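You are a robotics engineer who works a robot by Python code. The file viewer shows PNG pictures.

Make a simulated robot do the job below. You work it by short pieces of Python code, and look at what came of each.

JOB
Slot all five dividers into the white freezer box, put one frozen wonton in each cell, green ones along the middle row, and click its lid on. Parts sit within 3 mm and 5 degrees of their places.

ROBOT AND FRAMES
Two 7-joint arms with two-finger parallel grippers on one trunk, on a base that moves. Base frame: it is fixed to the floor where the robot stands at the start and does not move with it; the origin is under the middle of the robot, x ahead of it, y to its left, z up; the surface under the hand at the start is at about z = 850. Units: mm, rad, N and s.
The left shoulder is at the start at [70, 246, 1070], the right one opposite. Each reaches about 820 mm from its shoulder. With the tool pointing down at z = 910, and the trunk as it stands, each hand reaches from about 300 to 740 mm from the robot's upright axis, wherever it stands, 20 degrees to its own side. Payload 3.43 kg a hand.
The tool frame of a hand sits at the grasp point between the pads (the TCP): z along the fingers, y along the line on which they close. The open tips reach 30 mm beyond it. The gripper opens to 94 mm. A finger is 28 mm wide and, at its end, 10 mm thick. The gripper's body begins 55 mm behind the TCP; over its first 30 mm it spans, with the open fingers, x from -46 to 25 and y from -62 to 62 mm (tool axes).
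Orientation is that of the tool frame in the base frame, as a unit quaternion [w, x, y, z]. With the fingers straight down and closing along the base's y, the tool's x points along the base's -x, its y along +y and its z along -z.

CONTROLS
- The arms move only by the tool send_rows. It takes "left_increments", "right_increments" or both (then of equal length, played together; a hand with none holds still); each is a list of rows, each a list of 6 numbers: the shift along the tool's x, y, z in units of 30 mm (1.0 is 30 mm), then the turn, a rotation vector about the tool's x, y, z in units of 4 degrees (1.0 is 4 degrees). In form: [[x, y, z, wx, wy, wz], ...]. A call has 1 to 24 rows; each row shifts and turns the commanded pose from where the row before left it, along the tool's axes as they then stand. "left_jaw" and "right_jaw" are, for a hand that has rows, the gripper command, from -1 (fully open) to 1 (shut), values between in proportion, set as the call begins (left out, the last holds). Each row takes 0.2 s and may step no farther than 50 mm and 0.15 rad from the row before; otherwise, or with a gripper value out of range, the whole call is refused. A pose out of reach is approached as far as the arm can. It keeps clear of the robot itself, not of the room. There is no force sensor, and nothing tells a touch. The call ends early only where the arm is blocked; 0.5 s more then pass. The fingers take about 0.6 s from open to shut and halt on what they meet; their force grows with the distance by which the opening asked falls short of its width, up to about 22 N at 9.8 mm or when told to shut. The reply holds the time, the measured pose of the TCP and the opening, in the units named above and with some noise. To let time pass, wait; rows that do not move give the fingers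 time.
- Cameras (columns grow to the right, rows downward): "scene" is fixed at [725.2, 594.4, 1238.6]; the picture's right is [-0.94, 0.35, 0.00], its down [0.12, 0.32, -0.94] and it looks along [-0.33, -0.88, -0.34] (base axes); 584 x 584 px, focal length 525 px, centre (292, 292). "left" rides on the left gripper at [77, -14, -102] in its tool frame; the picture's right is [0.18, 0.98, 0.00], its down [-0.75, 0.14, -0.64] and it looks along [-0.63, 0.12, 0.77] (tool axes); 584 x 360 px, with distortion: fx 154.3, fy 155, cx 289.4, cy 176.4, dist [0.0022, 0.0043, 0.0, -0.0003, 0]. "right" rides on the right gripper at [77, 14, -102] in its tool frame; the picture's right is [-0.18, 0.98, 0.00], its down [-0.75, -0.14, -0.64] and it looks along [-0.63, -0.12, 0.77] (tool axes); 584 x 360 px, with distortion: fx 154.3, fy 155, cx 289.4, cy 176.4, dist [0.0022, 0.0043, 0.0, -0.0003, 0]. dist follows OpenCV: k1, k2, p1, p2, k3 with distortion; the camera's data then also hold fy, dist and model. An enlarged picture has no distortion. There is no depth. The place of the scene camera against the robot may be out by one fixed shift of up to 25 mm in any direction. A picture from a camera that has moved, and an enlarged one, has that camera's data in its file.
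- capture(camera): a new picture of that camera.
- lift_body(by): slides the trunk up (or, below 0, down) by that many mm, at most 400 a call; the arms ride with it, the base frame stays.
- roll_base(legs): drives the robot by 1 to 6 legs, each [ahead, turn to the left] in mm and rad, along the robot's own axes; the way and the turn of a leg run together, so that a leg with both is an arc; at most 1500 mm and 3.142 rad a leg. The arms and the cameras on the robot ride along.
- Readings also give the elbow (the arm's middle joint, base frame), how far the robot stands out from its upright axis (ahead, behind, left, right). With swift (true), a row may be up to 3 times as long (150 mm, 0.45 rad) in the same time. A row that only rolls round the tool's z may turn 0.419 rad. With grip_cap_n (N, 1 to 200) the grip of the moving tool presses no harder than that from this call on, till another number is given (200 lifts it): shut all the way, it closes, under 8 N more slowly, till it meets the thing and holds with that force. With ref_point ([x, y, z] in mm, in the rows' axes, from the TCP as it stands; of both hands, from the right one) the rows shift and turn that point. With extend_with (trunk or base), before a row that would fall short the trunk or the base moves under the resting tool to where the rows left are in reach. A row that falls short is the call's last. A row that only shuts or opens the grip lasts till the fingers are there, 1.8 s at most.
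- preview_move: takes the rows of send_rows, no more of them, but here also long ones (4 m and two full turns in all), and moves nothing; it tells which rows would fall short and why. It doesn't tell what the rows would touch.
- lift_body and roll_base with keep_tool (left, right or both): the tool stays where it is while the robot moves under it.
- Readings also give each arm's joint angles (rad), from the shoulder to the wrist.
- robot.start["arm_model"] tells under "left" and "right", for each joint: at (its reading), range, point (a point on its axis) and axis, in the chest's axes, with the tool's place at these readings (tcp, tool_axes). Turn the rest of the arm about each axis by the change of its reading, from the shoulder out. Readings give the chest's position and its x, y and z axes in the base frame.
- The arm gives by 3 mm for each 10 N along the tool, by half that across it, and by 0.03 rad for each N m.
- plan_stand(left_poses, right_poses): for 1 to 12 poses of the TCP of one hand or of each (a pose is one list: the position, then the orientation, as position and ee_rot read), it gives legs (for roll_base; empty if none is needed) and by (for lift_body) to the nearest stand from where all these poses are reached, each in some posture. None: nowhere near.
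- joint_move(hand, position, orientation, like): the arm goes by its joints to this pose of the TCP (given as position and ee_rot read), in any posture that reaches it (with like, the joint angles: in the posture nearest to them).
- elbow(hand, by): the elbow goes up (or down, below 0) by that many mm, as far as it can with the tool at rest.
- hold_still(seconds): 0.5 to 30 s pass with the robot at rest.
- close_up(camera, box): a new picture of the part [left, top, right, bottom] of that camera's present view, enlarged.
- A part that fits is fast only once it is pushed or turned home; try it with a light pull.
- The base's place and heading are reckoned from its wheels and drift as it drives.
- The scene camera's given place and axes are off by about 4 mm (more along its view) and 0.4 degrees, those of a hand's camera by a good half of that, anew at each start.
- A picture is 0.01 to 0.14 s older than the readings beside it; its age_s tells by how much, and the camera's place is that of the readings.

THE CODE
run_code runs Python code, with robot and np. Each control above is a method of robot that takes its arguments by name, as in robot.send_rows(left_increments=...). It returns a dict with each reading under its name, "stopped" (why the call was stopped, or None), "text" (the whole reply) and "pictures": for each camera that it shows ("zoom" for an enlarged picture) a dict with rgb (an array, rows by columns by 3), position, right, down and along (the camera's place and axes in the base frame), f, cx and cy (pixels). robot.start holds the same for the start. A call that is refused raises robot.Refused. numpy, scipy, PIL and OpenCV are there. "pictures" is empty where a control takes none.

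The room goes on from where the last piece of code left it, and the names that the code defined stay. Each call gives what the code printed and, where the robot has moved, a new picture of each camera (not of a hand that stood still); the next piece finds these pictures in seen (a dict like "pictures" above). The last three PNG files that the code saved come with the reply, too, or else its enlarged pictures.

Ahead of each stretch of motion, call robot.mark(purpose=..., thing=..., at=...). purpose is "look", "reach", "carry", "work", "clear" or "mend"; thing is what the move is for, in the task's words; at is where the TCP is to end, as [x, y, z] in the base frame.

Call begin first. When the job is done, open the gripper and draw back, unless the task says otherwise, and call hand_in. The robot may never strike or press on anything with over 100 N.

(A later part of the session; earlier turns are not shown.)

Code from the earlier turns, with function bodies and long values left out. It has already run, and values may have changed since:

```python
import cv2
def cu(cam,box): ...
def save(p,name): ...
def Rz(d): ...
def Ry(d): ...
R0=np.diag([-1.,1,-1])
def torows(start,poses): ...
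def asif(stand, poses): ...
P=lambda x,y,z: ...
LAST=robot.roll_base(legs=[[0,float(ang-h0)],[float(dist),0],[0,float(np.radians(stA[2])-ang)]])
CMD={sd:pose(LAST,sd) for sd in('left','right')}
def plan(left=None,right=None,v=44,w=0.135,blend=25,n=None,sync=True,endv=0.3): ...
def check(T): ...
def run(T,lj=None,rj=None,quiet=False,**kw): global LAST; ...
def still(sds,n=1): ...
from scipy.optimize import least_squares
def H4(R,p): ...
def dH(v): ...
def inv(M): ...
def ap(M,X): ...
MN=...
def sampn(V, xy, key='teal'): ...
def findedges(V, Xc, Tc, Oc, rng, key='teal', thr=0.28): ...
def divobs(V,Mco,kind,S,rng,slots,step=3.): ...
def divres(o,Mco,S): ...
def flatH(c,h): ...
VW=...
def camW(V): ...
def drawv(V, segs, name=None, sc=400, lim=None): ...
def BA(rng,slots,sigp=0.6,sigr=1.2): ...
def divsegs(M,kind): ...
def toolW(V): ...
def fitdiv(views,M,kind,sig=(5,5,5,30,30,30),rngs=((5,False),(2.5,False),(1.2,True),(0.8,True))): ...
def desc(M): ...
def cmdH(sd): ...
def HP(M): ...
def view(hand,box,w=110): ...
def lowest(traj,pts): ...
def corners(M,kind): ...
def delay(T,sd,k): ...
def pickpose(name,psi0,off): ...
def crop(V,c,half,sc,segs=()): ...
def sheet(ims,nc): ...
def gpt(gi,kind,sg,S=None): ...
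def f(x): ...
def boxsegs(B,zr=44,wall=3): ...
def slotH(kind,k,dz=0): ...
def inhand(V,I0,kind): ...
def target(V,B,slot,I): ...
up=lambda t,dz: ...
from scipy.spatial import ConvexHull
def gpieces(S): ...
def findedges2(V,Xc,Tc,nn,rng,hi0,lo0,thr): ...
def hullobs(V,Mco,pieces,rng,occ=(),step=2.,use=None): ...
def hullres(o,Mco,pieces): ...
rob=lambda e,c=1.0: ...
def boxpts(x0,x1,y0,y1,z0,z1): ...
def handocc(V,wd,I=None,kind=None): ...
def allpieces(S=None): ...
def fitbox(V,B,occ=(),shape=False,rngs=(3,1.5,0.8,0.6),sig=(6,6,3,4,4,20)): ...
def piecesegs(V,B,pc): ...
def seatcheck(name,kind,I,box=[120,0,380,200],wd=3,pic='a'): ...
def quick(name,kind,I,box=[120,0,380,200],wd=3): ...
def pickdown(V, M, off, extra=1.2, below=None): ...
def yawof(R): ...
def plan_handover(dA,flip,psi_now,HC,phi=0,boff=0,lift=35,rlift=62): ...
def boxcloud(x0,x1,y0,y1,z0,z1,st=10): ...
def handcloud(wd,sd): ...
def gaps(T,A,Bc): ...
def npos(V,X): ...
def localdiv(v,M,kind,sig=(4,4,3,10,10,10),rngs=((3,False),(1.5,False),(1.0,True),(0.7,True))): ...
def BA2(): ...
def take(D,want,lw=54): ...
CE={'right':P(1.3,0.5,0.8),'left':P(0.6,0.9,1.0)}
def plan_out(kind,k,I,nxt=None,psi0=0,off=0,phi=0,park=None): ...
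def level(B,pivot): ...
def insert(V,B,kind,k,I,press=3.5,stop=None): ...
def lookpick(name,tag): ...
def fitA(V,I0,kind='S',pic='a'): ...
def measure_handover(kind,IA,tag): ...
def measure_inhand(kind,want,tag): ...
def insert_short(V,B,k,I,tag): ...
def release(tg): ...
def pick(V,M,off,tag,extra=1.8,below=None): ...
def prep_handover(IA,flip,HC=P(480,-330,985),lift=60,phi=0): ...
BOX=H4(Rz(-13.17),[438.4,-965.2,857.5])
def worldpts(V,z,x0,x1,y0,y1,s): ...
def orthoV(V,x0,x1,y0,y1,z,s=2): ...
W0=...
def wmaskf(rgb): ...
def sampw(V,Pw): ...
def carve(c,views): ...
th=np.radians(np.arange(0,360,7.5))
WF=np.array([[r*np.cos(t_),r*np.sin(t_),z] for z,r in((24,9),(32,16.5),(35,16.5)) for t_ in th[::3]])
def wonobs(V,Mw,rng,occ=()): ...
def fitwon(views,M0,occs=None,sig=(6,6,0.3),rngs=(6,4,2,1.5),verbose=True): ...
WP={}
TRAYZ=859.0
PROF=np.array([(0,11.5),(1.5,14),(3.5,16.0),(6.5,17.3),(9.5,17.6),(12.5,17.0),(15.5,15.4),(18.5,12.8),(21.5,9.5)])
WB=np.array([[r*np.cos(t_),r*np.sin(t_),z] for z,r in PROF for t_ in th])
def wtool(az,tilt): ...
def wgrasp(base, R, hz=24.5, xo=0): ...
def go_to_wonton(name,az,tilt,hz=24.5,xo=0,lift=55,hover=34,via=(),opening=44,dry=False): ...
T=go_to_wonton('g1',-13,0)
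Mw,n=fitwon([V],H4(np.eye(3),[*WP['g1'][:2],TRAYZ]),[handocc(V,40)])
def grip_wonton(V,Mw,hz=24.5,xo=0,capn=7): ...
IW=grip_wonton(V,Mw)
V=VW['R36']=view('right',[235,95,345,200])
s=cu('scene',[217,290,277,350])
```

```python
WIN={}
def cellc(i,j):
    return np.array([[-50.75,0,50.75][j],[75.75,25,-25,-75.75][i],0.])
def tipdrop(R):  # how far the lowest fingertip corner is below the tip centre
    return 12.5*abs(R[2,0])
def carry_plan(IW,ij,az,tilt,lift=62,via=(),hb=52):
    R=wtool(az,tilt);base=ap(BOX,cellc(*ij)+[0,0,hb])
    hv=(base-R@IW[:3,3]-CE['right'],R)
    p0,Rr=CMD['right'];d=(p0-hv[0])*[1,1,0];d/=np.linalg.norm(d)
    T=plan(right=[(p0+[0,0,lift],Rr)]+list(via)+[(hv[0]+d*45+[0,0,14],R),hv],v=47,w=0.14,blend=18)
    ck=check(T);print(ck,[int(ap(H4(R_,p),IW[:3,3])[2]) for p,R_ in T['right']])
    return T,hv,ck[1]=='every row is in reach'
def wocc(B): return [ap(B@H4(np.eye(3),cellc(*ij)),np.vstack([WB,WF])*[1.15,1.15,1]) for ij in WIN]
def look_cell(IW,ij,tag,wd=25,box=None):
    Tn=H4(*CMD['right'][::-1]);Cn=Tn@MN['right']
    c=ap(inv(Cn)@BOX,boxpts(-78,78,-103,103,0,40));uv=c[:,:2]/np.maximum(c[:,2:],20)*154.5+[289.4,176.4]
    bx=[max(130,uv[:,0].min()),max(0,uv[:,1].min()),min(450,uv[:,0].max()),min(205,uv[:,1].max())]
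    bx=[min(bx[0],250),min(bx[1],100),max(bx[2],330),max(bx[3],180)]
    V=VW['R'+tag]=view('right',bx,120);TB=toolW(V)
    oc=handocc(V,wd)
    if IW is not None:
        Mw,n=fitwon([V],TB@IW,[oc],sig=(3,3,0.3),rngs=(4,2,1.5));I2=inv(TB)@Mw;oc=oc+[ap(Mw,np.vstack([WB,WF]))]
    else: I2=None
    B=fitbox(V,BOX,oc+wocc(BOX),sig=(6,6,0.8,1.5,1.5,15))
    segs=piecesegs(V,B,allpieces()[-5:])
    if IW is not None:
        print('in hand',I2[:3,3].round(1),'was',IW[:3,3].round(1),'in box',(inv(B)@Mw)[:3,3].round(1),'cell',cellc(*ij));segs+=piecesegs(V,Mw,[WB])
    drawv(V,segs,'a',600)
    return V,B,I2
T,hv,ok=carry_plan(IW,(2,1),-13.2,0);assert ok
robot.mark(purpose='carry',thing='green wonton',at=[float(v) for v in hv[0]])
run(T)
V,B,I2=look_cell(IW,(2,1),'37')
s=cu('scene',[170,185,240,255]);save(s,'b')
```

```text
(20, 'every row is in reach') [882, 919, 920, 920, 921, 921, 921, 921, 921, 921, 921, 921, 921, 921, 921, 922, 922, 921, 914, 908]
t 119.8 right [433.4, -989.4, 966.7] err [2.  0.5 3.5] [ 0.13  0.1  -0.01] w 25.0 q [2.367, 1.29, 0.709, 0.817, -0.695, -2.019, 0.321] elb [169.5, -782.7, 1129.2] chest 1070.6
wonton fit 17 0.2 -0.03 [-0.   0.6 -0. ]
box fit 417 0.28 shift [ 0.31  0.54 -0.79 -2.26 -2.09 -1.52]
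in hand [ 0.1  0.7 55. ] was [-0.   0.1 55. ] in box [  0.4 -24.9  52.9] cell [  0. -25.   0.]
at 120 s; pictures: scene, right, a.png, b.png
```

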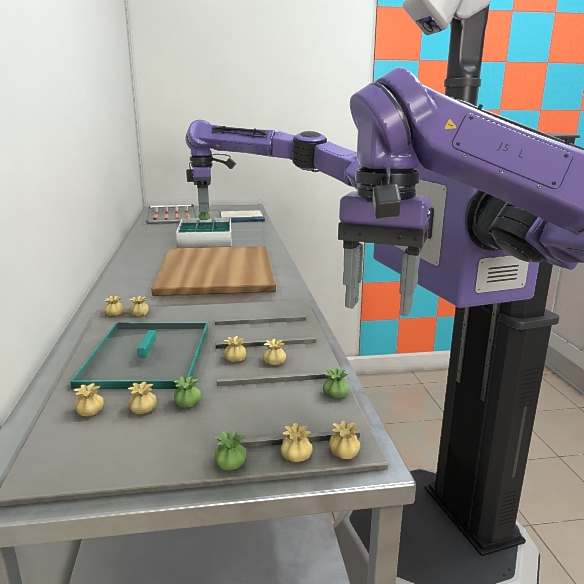

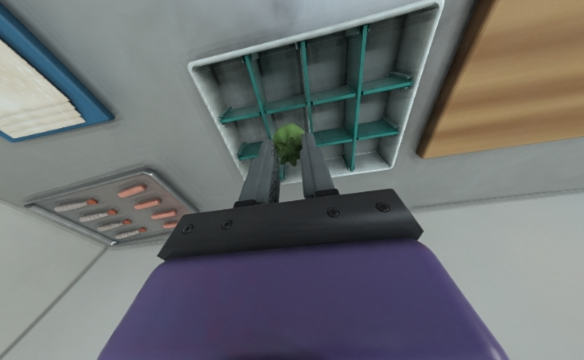

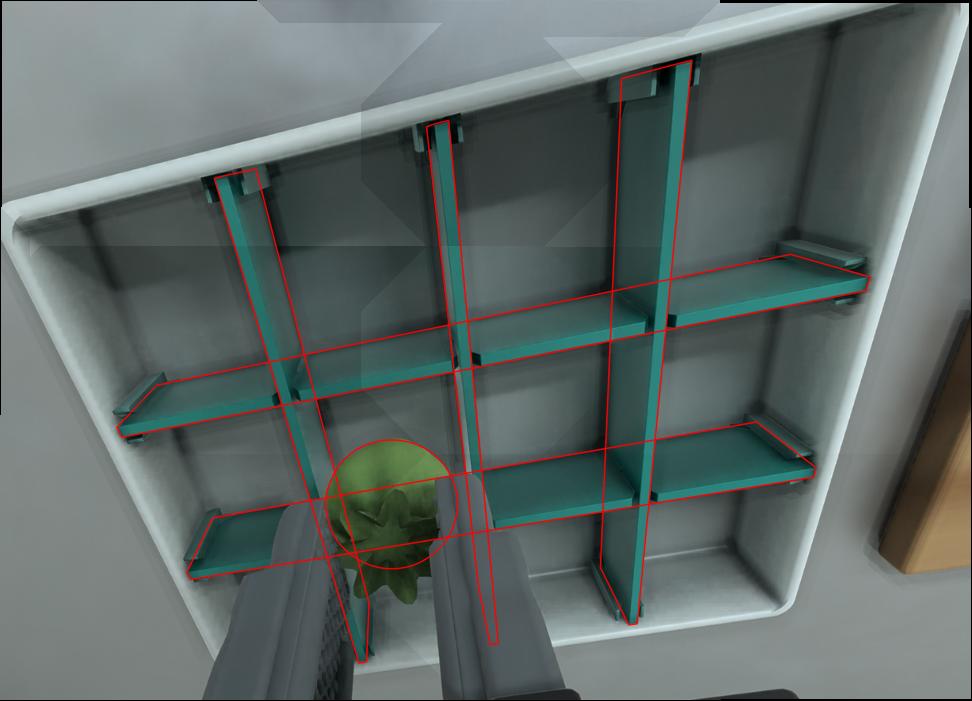

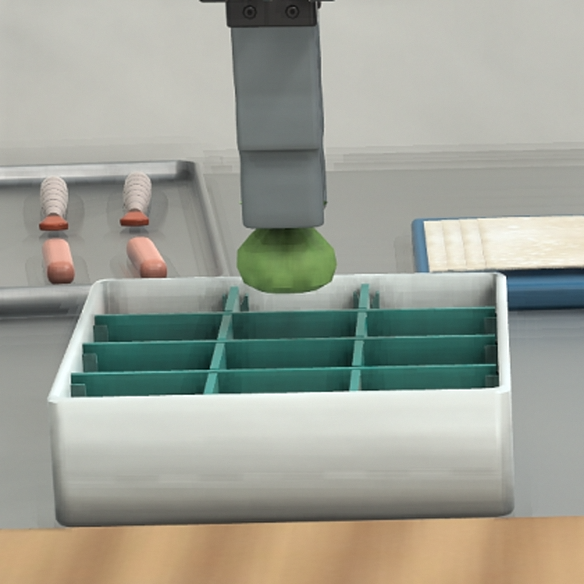

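```python
def put(V,B,I2,ij,tag,ztip=39.6,opening=34):
    TB=toolW(V);cc=cellc(*ij);Bl=level(B,cc+[0,0,38])
    wb=ap(inv(Bl)@TB,I2[:3,3]);tip=ap(inv(Bl)@TB,[0,0,30.5])
    dz=ztip+tipdrop(TB[:3,:3])-tip[2];d=Bl[:3,:3]@np.r_[(cc-wb)[:2],dz]
    print('move',d.round(1),'fall',round(wb[2]+dz,1))
    assert np.abs(d[:2]).max()<8 and -50<d[2]<-20
    p0,Rr=CMD['right']
    run(plan(right=[(p0+[d[0],d[1],-8],Rr),(p0+d,Rr)],v=14,blend=4,endv=0.2))
    robot.mark(purpose='clear',thing='wonton',at=[float(v) for v in p0+d])
    run(still(['right']),rj=opening)
    WIN[ij]=True
    V2,B2,_=look_cell(None,ij,tag,opening)
    print('tip in box',ap(inv(B2)@toolW(V2),[0,0,30.5]).round(1))
    save(crop(V2,npos(V2,ap(B2,cc+[0,0,30])),0.22,1500,piecesegs(V2,B2@H4(np.eye(3),cc),[WB,WF])),'c')
    return V2,B2
V2,B2=put(V,B,I2,(2,1),'38')
s=cu('scene',[170,195,240,265]);save(s,'b')
```

```text
move [ -0.4  -0.  -37.8] fall 15.1
t 121.2 right [433.3, -989.3, 928.0] err [2.4 0.6 2.6] [ 0.    0.   -0.01] w 25.0 q [2.321, 1.328, 0.684, 0.869, -0.738, -1.901, 0.279] elb [166.9, -783.9, 1113.1] chest 1070.6
t 121.8 right [433.3, -989.4, 927.7] err [2.4 0.5 2.3] [ 0.01  0.11 -0.01] w 33.9 q [2.32, 1.326, 0.682, 0.867, -0.737, -1.899, 0.278] elb [166.9, -783.9, 1113.1] chest 1070.6
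box fit 427 0.48 shift [ 0.59  0.59  0.36 -0.93 -1.84  0.06]
tip in box [  0.5 -25.4  38.9]
at 122 s; pictures: scene, right, a.png, c.png, b.png
```

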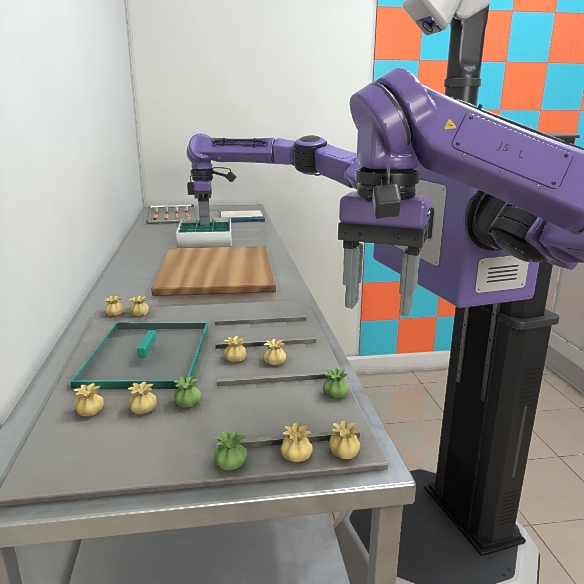

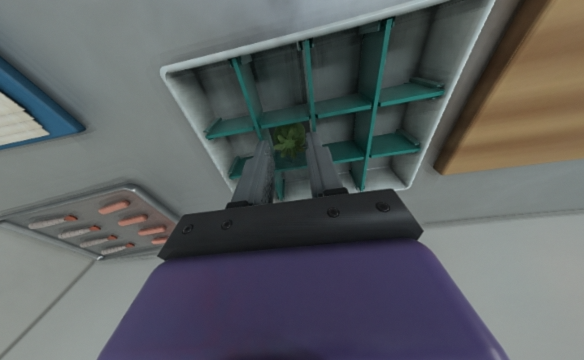

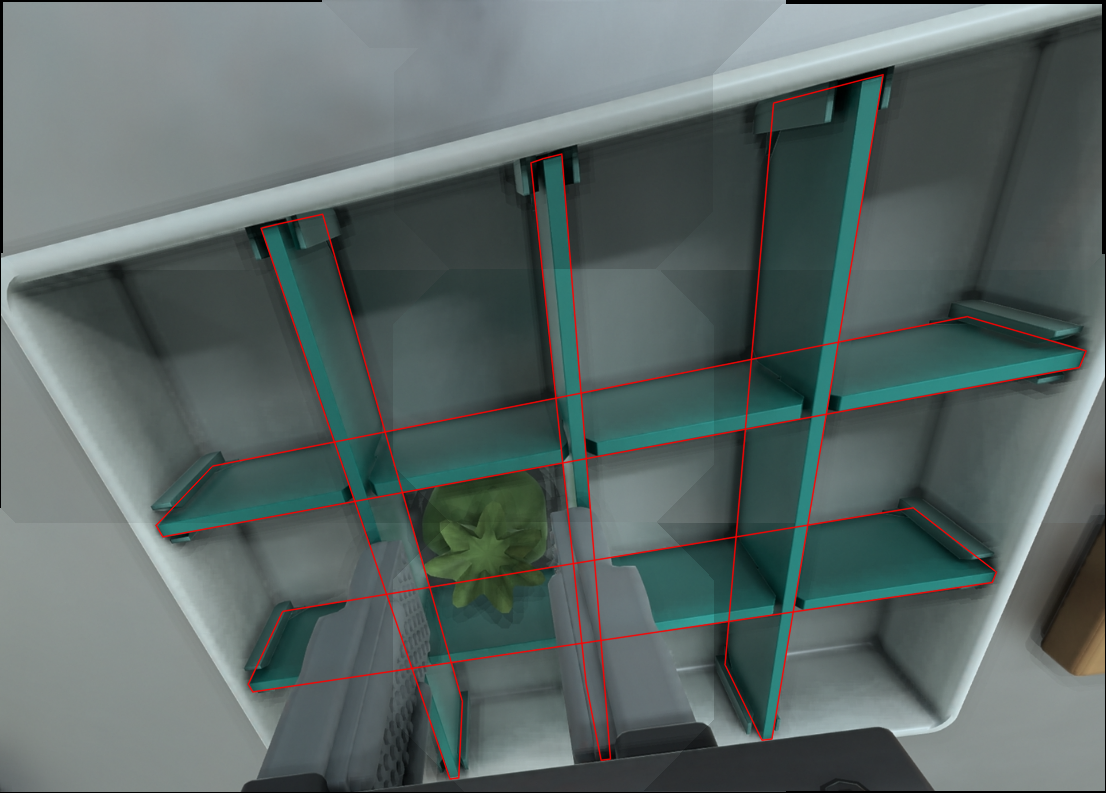

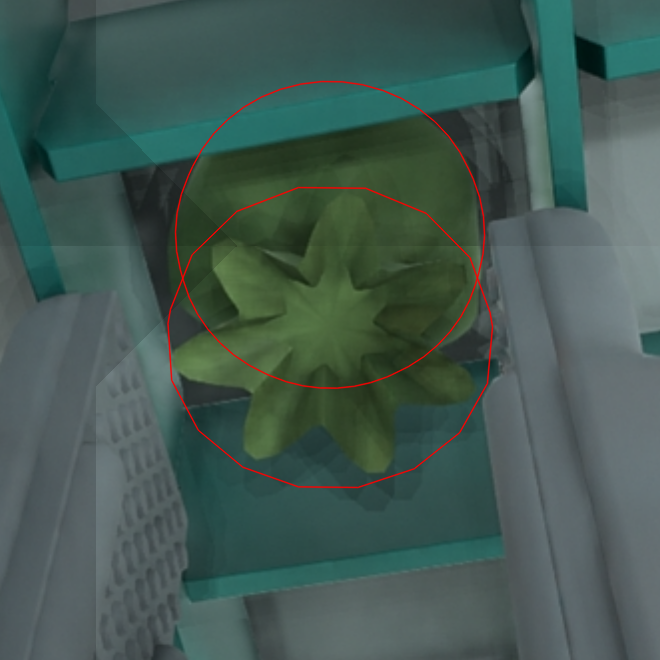

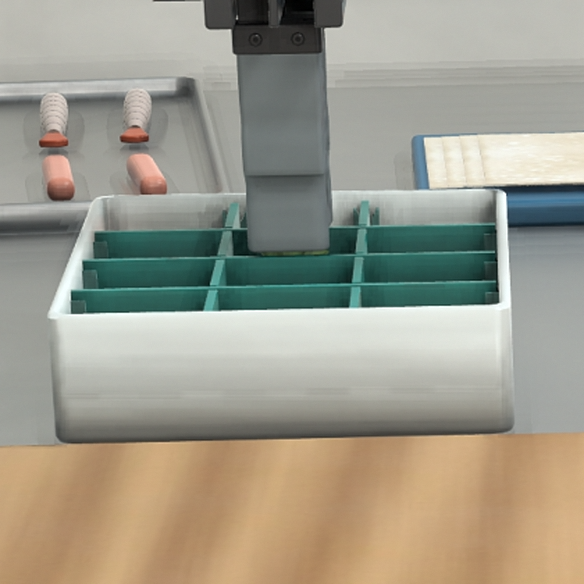

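```python
NT=[40]
def tag():
    NT[0]+=1;return str(NT[0])
def grip_wonton(V,Mw,hz=24.5,xo=0,capn=7):
    TB=toolW(V);g,_=wgrasp(Mw[:3,3],TB[:3,:3],hz,xo)
    d=g-TB[:3,3];p0,Rr=CMD['right'];tg=(p0+d,Rr);print('corr',d.round(1))
    run(plan(right=[(p0+[d[0],d[1],d[2]*0.45],Rr),tg],v=16,blend=5,endv=0.2),quiet=True,rj=41)
    run(still(['right']),rj=0,grip_cap_n=capn)
    return inv(H4(TB[:3,:3],g))@Mw
def fetch(name,az,tilt,hz=28,xo=0,via=(),lift=36):
    T=go_to_wonton(name,az,tilt,hz,xo,lift=lift,hover=30,via=via)
    assert run(T)
    wd=LAST['right_gripper_width']
    V=VW['R'+tag()]=view('right',[235,70,345,200])
    Mw,n=fitwon([V],H4(np.eye(3),[*WP[name][:2],TRAYZ]),[handocc(V,wd)]);print(desc(inv(toolW(V))@Mw)[0])
    drawv(V,piecesegs(V,Mw,[WB,WF]),'a',800)
    assert n>=10
    IW=grip_wonton(V,Mw,hz,xo)
    return IW
IW=fetch('y2',-13.2,0)
V=VW['R'+tag()]=view('right',[235,95,345,200])
drawv(V,piecesegs(V,toolW(V)@IW,[WB,WF]),'c',1000)
s=cu('scene',[245,315,305,375]);save(s,'b')
```

```text
(22, 'every row is in reach') [917, 930, 930, 930, 930, 930, 930, 930, 930, 930, 930, 930, 930, 930, 930, 930, 930, 930, 930, 929, 921, 914]
t 126.8 right [496.7, -97.8, 948.6] err [-1.   0.7  3.2] [-0.23  0.03  0.1 ] w 33.9 q [2.075, -0.367, 1.103, 0.969, -0.304, -1.648, 1.836] elb [330.7, -384.8, 1182.9] chest 1068.6
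wonton fit 27 0.37 -0.08 [0.3 1.1 0. ]
[-2.2, 1.6, 88.4]
corr [  2.4   0.7 -30. ]
t 129.8 right [498.8, -96.8, 917.5] err [-1.2  1.   2.1] [-0.33  0.15  0.1 ] w 25.4 q [2.007, -0.372, 1.087, 0.976, -0.38, -1.59, 1.826] elb [339.1, -384.1, 1171.5] chest 1072.2
at 130 s; pictures: scene, right, a.png, c.png, b.png
```

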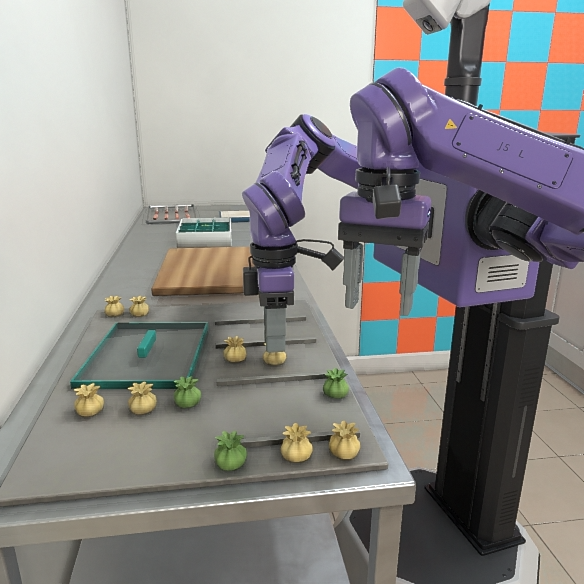

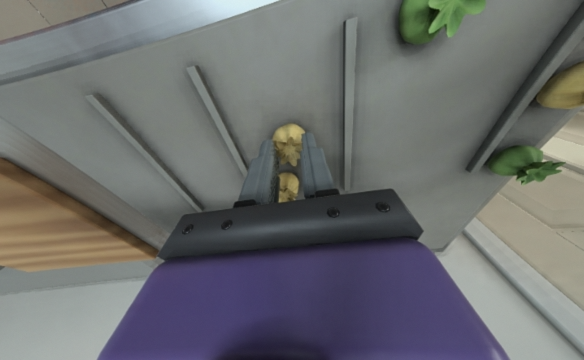

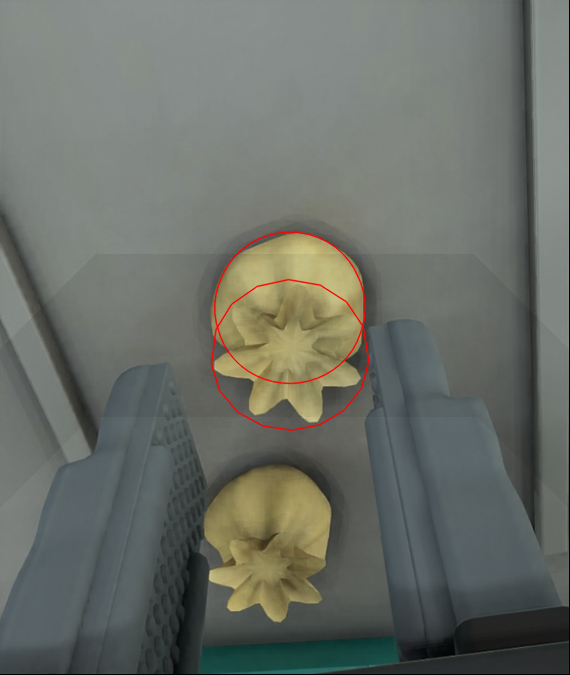

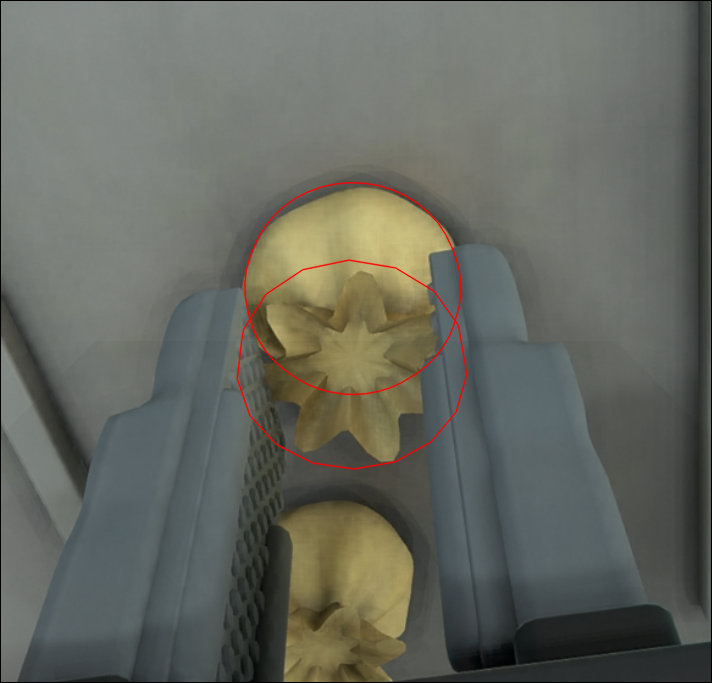

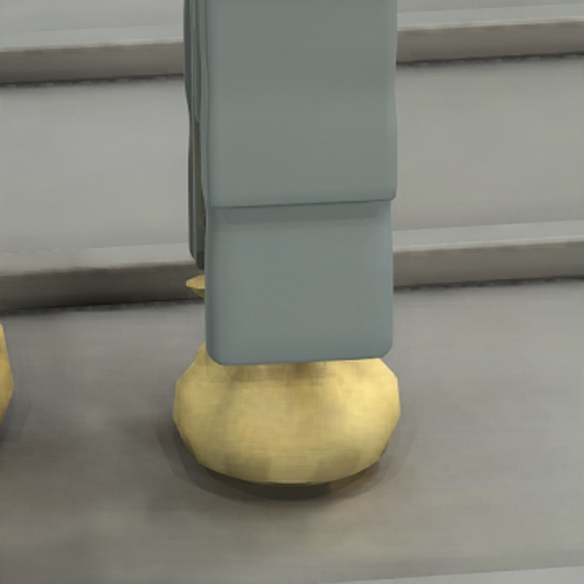

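```python
def put(V,B,I2,ij,tg_,ztip=39.0,opening=30,shift=(0,0)):
    TB=toolW(V);cc=cellc(*ij)+[*shift,0];Bl=level(B,cc+[0,0,38])
    wb=ap(inv(Bl)@TB,I2[:3,3]);tip=ap(inv(Bl)@TB,[0,0,30.5])
    dz=ztip+tipdrop(TB[:3,:3])-tip[2];d=Bl[:3,:3]@np.r_[(cc-wb)[:2],dz]
    print('move',d.round(1),'fall',round(wb[2]+dz,1))
    assert np.abs(d[:2]).max()<8 and -52<d[2]<-20
    p0,Rr=CMD['right']
    run(plan(right=[(p0+[d[0],d[1],-8],Rr),(p0+d,Rr)],v=14,blend=4,endv=0.2),quiet=True)
    robot.mark(purpose='clear',thing='wonton',at=[float(v) for v in p0+d])
    run(still(['right']),rj=opening)
    WIN[ij]=True
    V2,B2,_=look_cell(None,ij,tg_,opening);cc=cellc(*ij)
    print('tip in box',ap(inv(B2)@toolW(V2),[0,0,30.5]).round(1))
    save(crop(V2,npos(V2,ap(B2,cc+[0,0,30])),0.22,1200,piecesegs(V2,B2@H4(np.eye(3),cc),[WB,WF])),'c')
    return V2,B2
def deliver(name,IW,ij,az,tilt,via=(),shift=(0,0),opening=30,stop=False):
    assert 22<LAST['right_gripper_width']<28
    T,hv,ok=carry_plan(IW,ij,az,tilt,via=via);assert ok
    robot.mark(purpose='carry',thing=('green' if name[0]=='g' else 'yellow')+' wonton',at=[float(v) for v in hv[0]])
    assert run(T)
    assert 22<LAST['right_gripper_width']<28
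    V,B,I2=look_cell(IW,ij,tag())
    if stop: return V,B,I2
    assert np.abs(I2[:3,3]-IW[:3,3]).max()<3
    return put(V,B,I2,ij,tag(),shift=shift,opening=opening)
V2,B2=deliver('y2',IW,(2,0),-13.2,0)
```

```text
(22, 'every row is in reach') [880, 918, 919, 919, 919, 919, 919, 920, 920, 920, 920, 920, 920, 921, 921, 921, 921, 921, 921, 921, 914, 908]
t 134.7 right [382.0, -979.4, 970.6] err [ 0.1 -1.1  3.9] [0.17 0.44 0.1 ] w 25.4 q [2.599, 1.578, 0.827, 1.119, -0.853, -2.313, 0.579] elb [111.7, -798.3, 1081.3] chest 1073.9
wonton fit 17 0.31 -0.07 [ 0.9 -0.   0. ]
box fit 289 0.4 shift [ 0.48  1.02 -0.2  -0.32 -2.74 -1.97]
in hand [-0.9  0.4 58.5] was [-0.   0.2 58.5] in box [-50.3 -26.1  53. ] cell [-50.75 -25.     0.  ]
move [ -0.2   1.1 -41.9] fall 11.1
t 136.7 right [383.7, -977.8, 925.7] err [ 1.9 -0.6  0.9] [0.15 0.33 0.1 ] w 30.1 q [2.564, 1.632, 0.785, 1.164, -0.944, -2.171, 0.506] elb [105.3, -799.3, 1064.3] chest 1073.9
box fit 163 0.37 shift [ 0.18  0.96  0.4  -0.92 -3.18 -2.19]
tip in box [-51.5 -25.6  38.1]
at 137 s; pictures: scene, right, a.png, c.png
```

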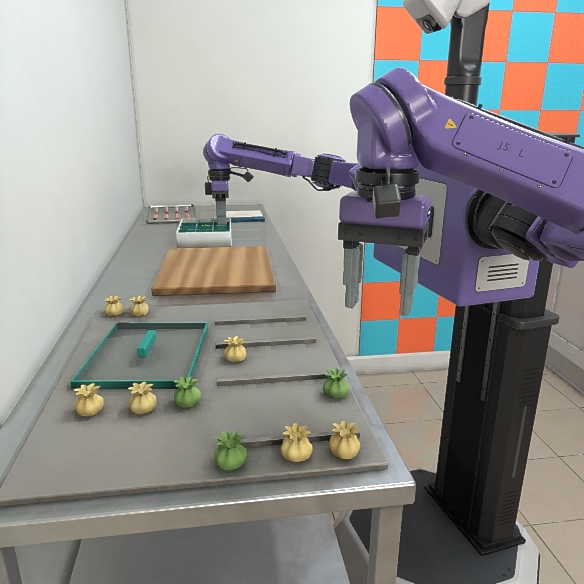

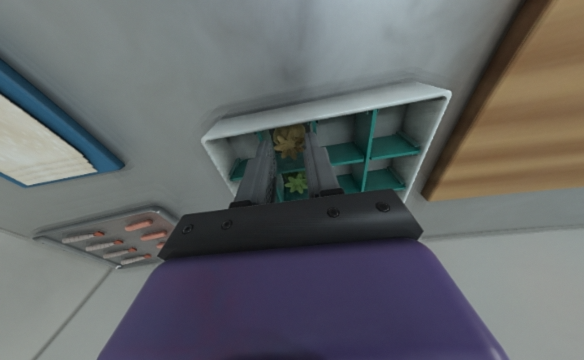

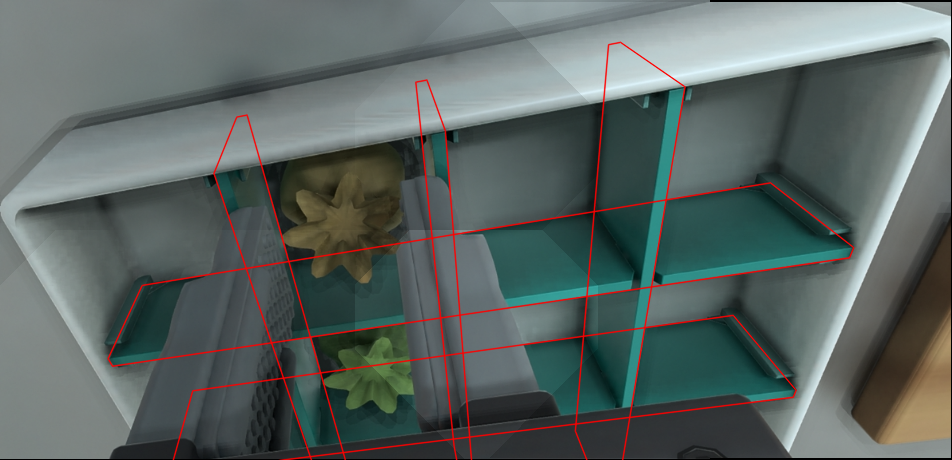

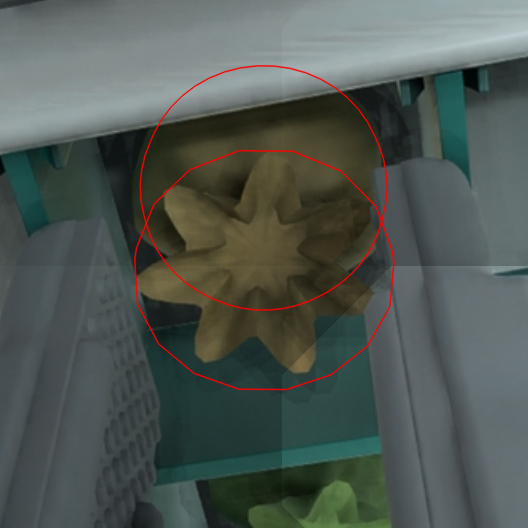

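```python
BOX=H4(Rz(-13.25),[438.9,-964.6,857.5])
CE['right']=P(0.8,0.2,2.3)
IW=fetch('y1',-13.2,0)
V2,B2=deliver('y1',IW,(3,0),-13.2,0,shift=(0,1.3),opening=29)
```

```text
(21, 'every row is in reach') [917, 929, 929, 929, 929, 929, 929, 929, 929, 929, 929, 929, 929, 929, 929, 929, 929, 929, 929, 920, 913]
t 141.5 right [554.2, -129.3, 946.1] err [ 0.4 -0.7  1.2] [0.04 0.34 0.1 ] w 30.1 q [1.932, -0.344, 1.15, 0.761, -0.382, -1.782, 1.756] elb [349.6, -389.4, 1152.8] chest 1070.8
wonton fit 27 0.27 -0.12 [1.5 0.7 0. ]
[-2.5, 1.2, 86.9]
corr [  2.2   0.5 -28.4]
t 144.2 right [554.6, -126.3, 918.4] err [-1.4  1.8  1.9] [-0.29  0.5  -0.01] w 25.8 q [1.892, -0.353, 1.112, 0.768, -0.415, -1.716, 1.728] elb [349.0, -388.5, 1140.4] chest 1070.8
(23, 'every row is in reach') [881, 918, 920, 920, 920, 920, 920, 920, 920, 920, 920, 920, 920, 920, 920, 920, 920, 921, 921, 921, 920, 913, 907]
t 149.4 right [371.5, -1025.9, 968.9] err [0.4 1.  3.2] [0.03 0.23 0.11] w 25.8 q [2.482, 1.45, 0.806, 0.834, -0.84, -2.171, 0.304] elb [137.1, -793.8, 1103.1] chest 1072.3
wonton fit 17 0.19 0.0 [1.2 0.3 0. ]
box fit 264 0.28 shift [ 0.03  1.25 -0.02  0.86 -1.04  1.11]
in hand [-1.3  0.6 58.5] was [-0.2  0.1 58.5] in box [-49.8 -73.7  52.5] cell [-50.75 -75.75   0.  ]
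move [ -1.1  -0.5 -41.4] fall 11.1
t 151.4 right [370.9, -1025.8, 926.6] err [0.9 1.6 2.3] [-0.09  0.24  0.11] w 29.3 q [2.435, 1.496, 0.77, 0.876, -0.888, -2.035, 0.241] elb [130.7, -797.6, 1091.2] chest 1072.3
box fit 167 0.27 shift [ 0.17  0.59 -0.02  0.68 -3.41  0.1 ]
tip in box [-51.5 -75.3  38.4]
at 151 s; pictures: scene, right, a.png, c.png
```

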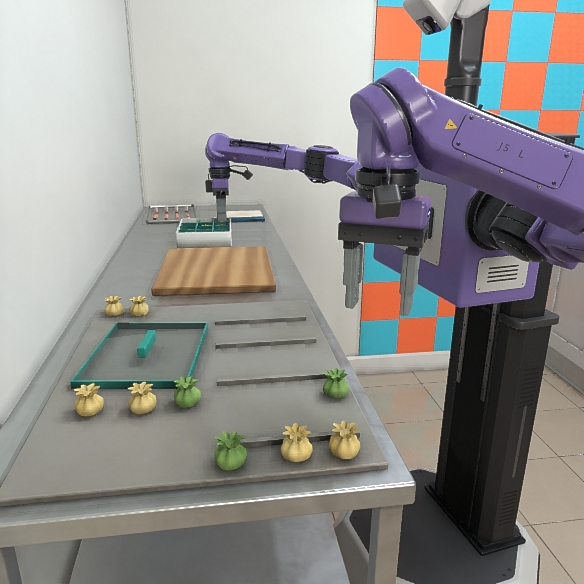

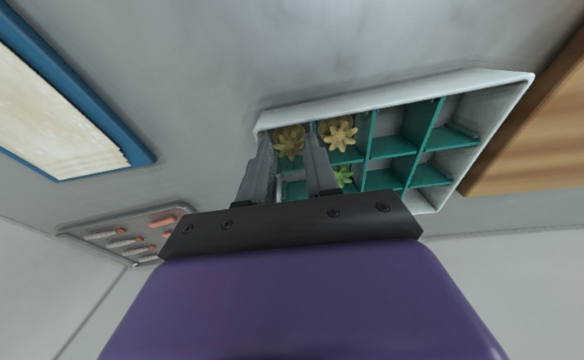

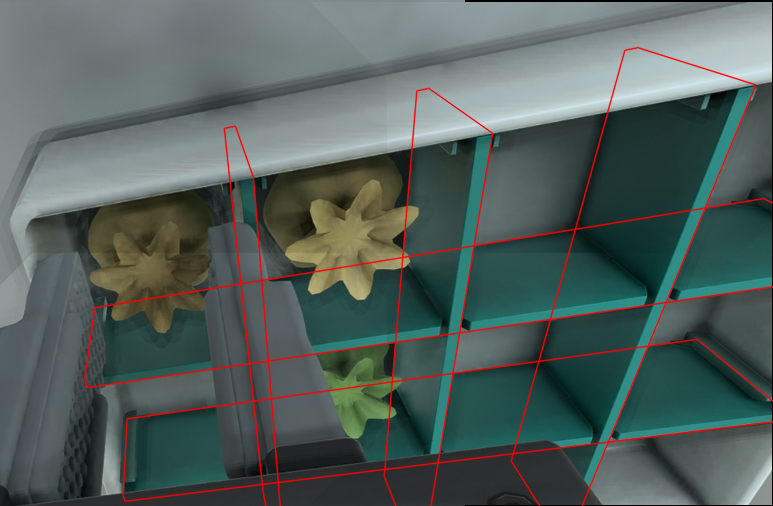

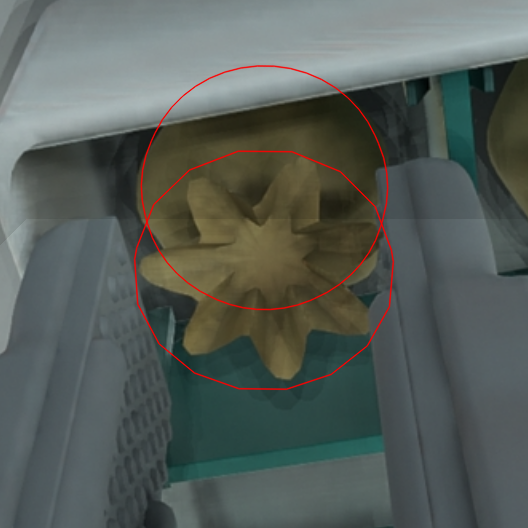

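```python
def sim_trip(name,ij,az1,az2,tilt,xo=-6,stand=None,hz=28,start=None,viaout=(),viaback=()):
    R1=wtool(az1,tilt);R2=wtool(az2,tilt)
    g,_=wgrasp(WP[name],R1,hz,xo);IWp=R1.T@(WP[name]-g)
    b=lambda h:(ap(BOX,cellc(*ij)+[0,0,h])-R2@IWp,R2)
    ps=list(start or [])+list(viaout)+[(g+[0,0,46],R1),(g,R1),(g+[0,0,62],R1)]+list(viaback)+[b(66),b(12),b(50)]
    ps=[(CMD['right'][0]+[0,0,36],CMD['right'][1])]*(stand is None)+ps
    if stand is not None: ps=asif(stand,ps)
    return robot.preview_move(right_increments=torows(CMD['right'],ps))['text'][:170]
for t_ in (0,6,10): print('y7',t_,sim_trip('y7',(2,2),-13.2,-13.2,t_))
for t_ in (14,18,22,26): print('y8',t_,sim_trip('y8',(3,2),-13.2,-13.2,t_))
for t_ in (5,10,14): print('g3',t_,sim_trip('g3',(3,1),45,-13.2,t_))
```

```text
y7 0 right hand would fall short: row 5, 6, 7 (row 5: the arm is stretched; short by 24.0 mm and 0.0 rad; no clear posture reaches the last pose from here; it does with the ba
y7 6 every row is in reach
y7 10 every row is in reach
y8 14 right hand would fall short: row 5, 6, 7 (row 5: the arm is stretched; short by 12.0 mm and 0.0 rad; the last pose is in reach with the trunk moved by 50.0 mm; with exten
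y8 18 every row is in reach
y8 22 every row is in reach
y8 26 every row is in reach
g3 5 right hand would fall short: row 2, 3, 4, 5 (row 2: the arm would meet the robot's body; short by 81.0 mm and 0.087 rad; another posture of the arm reaches the last pose;
g3 10 right hand would fall short: row 2, 3, 4, 5 (row 2: the arm would meet the robot's body; short by 66.0 mm and 0.07 rad; another posture of the arm reaches the last pose; 
g3 14 right hand would fall short: row 2, 3, 4 (row 2: the arm would meet the robot's body; short by 54.0 mm and 0.052 rad; another posture of the arm reaches the last pose; wi
at 151 s; pictures: scene
```

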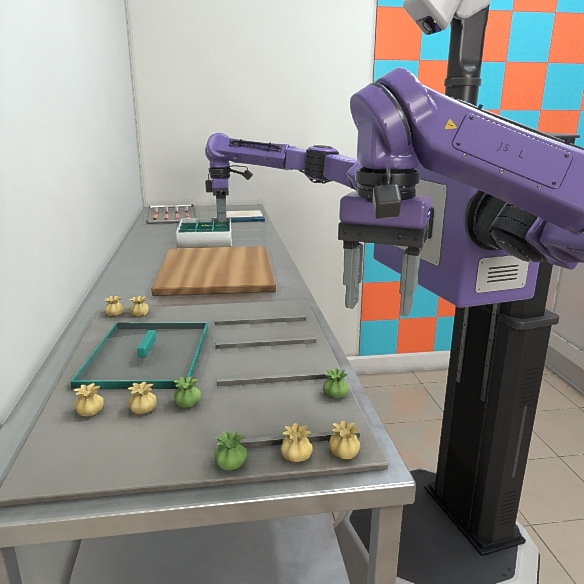

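```python
IW=fetch('y7',-13.2,11,xo=-5)
V=VW['R'+tag()]=view('right',[235,95,345,200])
drawv(V,piecesegs(V,toolW(V)@IW,[WB,WF]),'c',900)
s=cu('scene',[100,270,170,330]);save(s,'b')
```

```text
(18, 'every row is in reach') [916, 929, 929, 929, 929, 929, 929, 929, 929, 929, 929, 929, 929, 929, 929, 928, 919, 913]
t 155.6 right [677.4, -371.8, 948.3] err [-1.6  1.6  2.1] [-0.1   0.27  0.15] w 29.7 q [1.986, 0.188, 1.009, 1.03, -0.668, -1.545, 1.363] elb [363.0, -543.2, 1172.4] chest 1070.5
wonton fit 33 0.43 -0.3 [0.4 0.4 0.1]
[11.9, -1.0, 88.0]
corr [  3.5  -2.1 -29.8]
t 158.5 right [681.3, -373.0, 918.6] err [-1.1  2.5  2.1] [-0.1   0.27  0.15] w 25.6 q [1.923, 0.192, 1.018, 1.025, -0.735, -1.494, 1.353] elb [368.6, -545.3, 1157.4] chest 1071.9
at 159 s; pictures: scene, right, a.png, c.png, b.png
```

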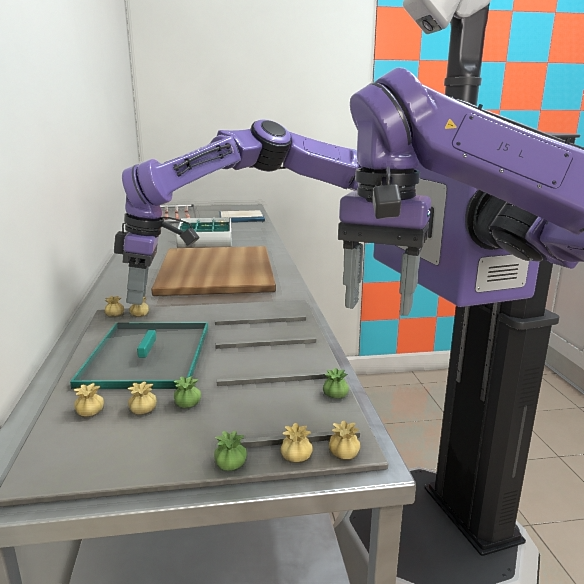

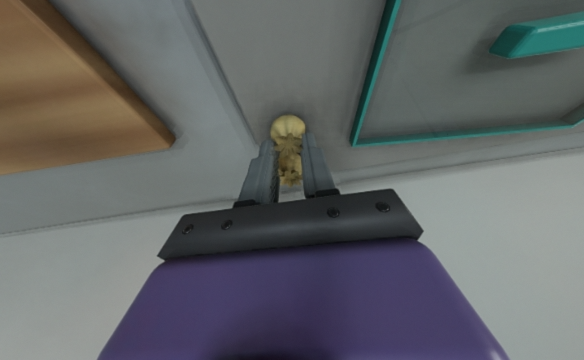

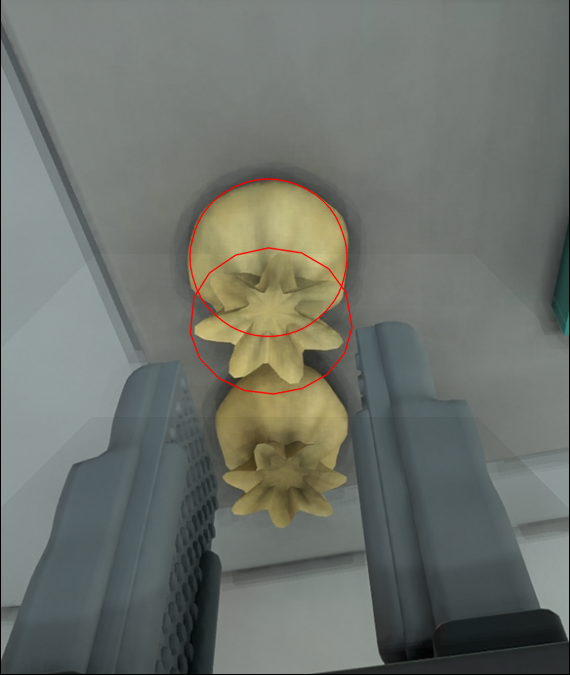

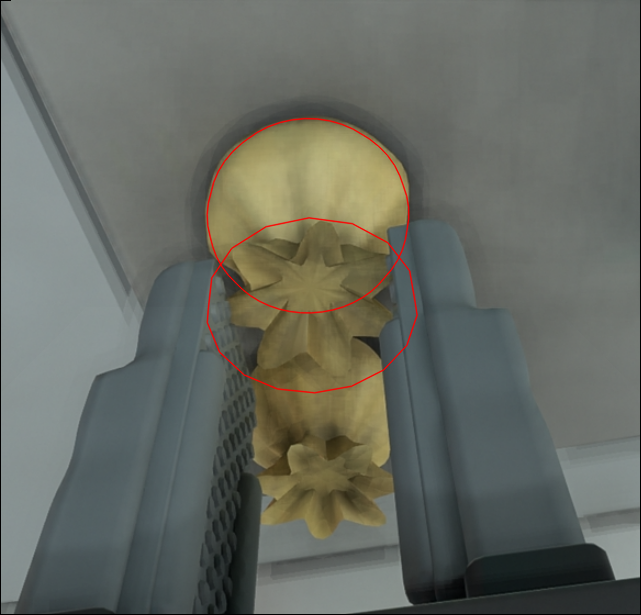

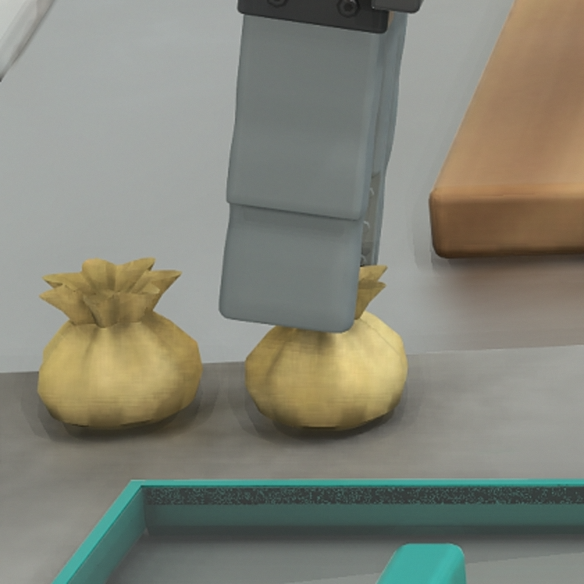

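```python
V2,B2=deliver('y7',IW,(2,2),-13.2,11)
```

```text
(17, 'every row is in reach') [881, 918, 919, 919, 919, 920, 920, 920, 920, 920, 920, 920, 920, 921, 920, 913, 907]
t 162.6 right [481.3, -997.7, 969.3] err [0.6 2.9 3.2] [0.02 0.25 0.16] w 25.6 q [2.197, 1.246, 0.888, 0.728, -0.761, -1.789, 0.182] elb [192.2, -778.7, 1121.7] chest 1069.5
wonton fit 29 0.3 -0.23 [-0.8  0.4  0.1]
box fit 394 0.27 shift [-0.36 -0.49 -1.2  -0.48 -1.12  1.76]
in hand [11.   0.3 57.8] was [10.2  0.1 58. ] in box [ 49.1 -22.8  52.3] cell [ 50.75 -25.     0.  ]
move [  1.1  -2.5 -39.8] fall 12.5
t 164.5 right [482.5, -1000.3, 928.2] err [0.7 2.8 1.9] [-0.08  0.38  0.15] w 29.4 q [2.119, 1.264, 0.86, 0.745, -0.761, -1.667, 0.122] elb [187.8, -780.3, 1106.4] chest 1069.5
box fit 335 0.54 shift [ 0.1  -1.11 -0.23 -0.8  -1.7   2.36]
tip in box [ 56.7 -25.4  40.4]
at 165 s; pictures: scene, right, a.png, c.png
```

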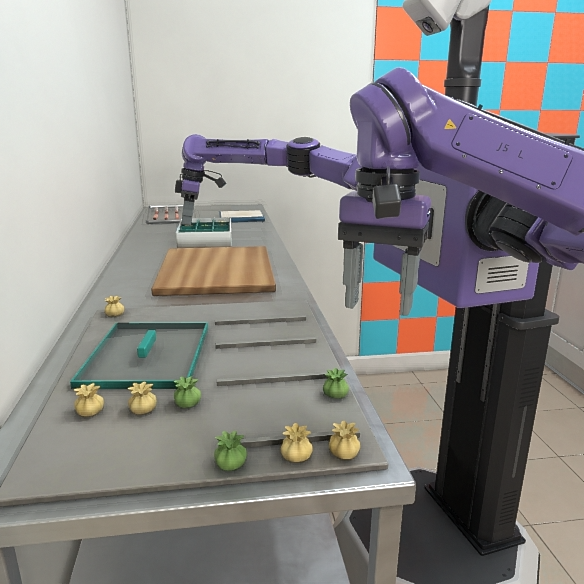

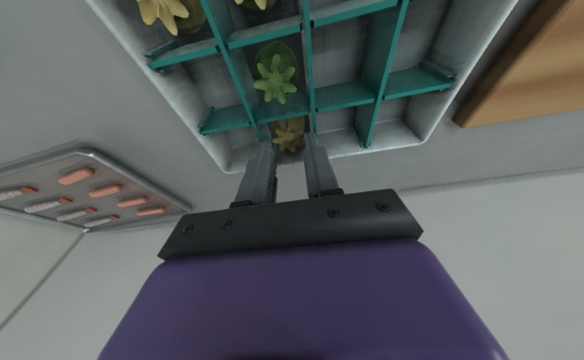

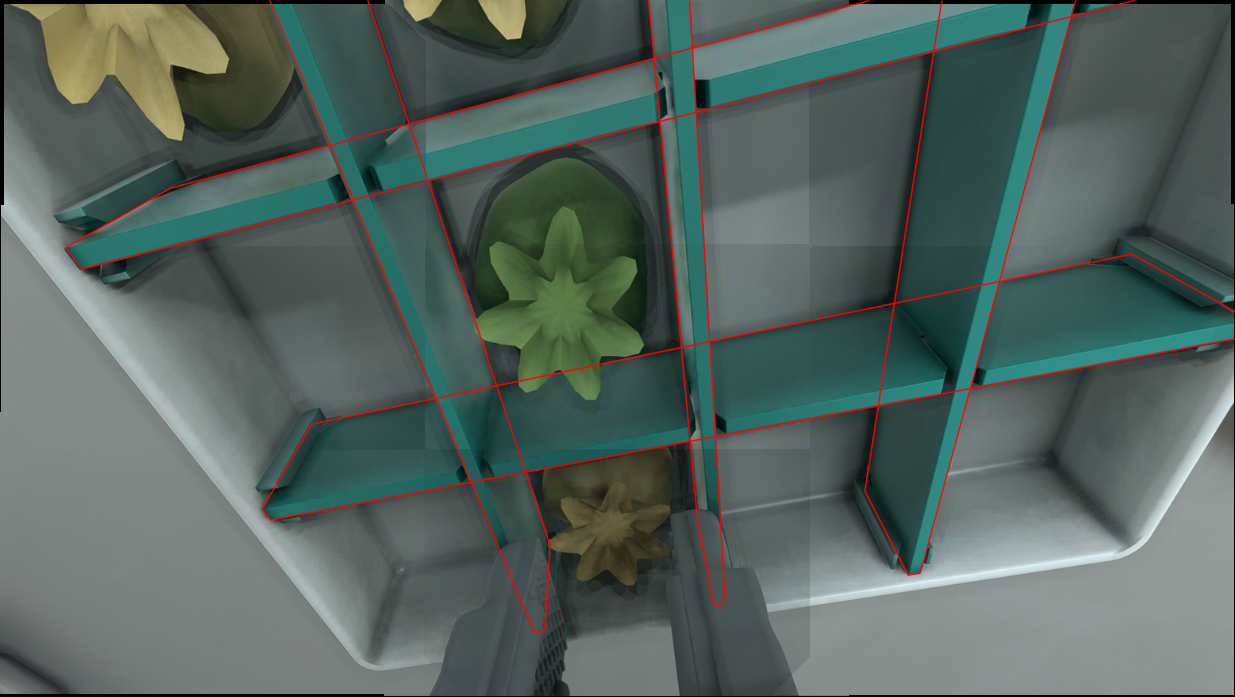

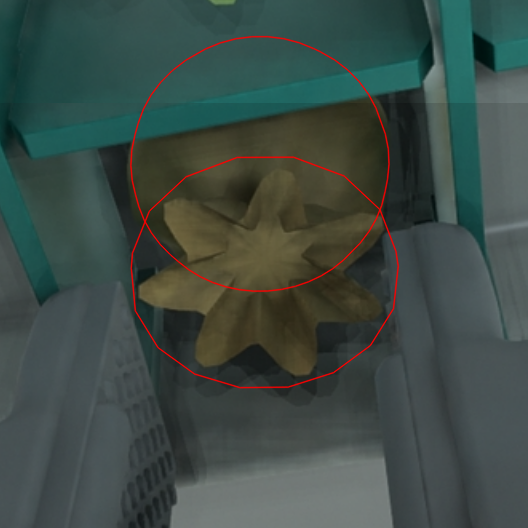

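```python
BOX=H4(Rz(-13.2),[438.8,-964.8,857.4])
CE['right']=P(-0.5,1.5,2.2)
IW=fetch('y8',-13.2,22,xo=-6)
CE['right']=P(0.7,2.0,2.3)
V2,B2=deliver('y8',IW,(3,2),-13.2,22,shift=(0,1.3),opening=29)
```

```text
(17, 'every row is in reach') [915, 929, 928, 928, 928, 928, 928, 928, 928, 928, 927, 927, 927, 927, 926, 918, 911]
t 168.5 right [721.7, -388.6, 946.9] err [-0.9  2.9  1.4] [0.09 0.41 0.34] w 29.4 q [1.948, 0.187, 1.011, 0.979, -0.899, -1.381, 1.312] elb [365.9, -545.0, 1161.3] chest 1069.4
wonton fit 35 0.42 -0.28 [-0.9  1.2  0.1]
[26.8, 0.4, 82.9]
corr [ -0.1   0.3 -28.4]
t 171.4 right [722.0, -388.9, 919.1] err [-0.5  2.3  1.9] [-0.3  -0.02  0.27] w 25.3 q [1.904, 0.195, 1.005, 1.004, -0.969, -1.323, 1.33] elb [371.7, -546.0, 1151.0] chest 1070.1
(18, 'every row is in reach') [882, 919, 920, 920, 920, 920, 920, 920, 920, 920, 920, 920, 921, 921, 921, 920, 913, 907]
t 175.6 right [464.2, -1049.7, 965.4] err [-0.   1.1 -0.2] [-0.19 -0.03  0.29] w 25.3 q [2.246, 1.323, 0.84, 0.653, -0.763, -1.569, -0.079] elb [169.9, -784.3, 1115.5] chest 1070.5
wonton fit 34 0.34 0.06 [-1.2  0.7 -0. ]
box fit 305 0.51 shift [ 0.55 -0.26  1.34  1.89 -1.16  5.05]
in hand [17.5  0.5 56.1] was [16.3  0.1 56.6] in box [ 48.5 -76.1  50.7] cell [ 50.75 -75.75   0.  ]
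move [  2.6   1.1 -37.3] fall 13.4
t 177.5 right [468.1, -1049.3, 930.0] err [1.3 0.4 1.7] [-0.17  0.08  0.29] w 29.4 q [2.178, 1.346, 0.812, 0.695, -0.752, -1.456, -0.117] elb [169.9, -786.3, 1104.2] chest 1070.4
box fit 229 0.63 shift [-0.22 -0.11 -0.05  3.7  -2.1   3.68]
tip in box [ 58.3 -74.2  43.4]
at 178 s; pictures: scene, right, a.png, c.png
```

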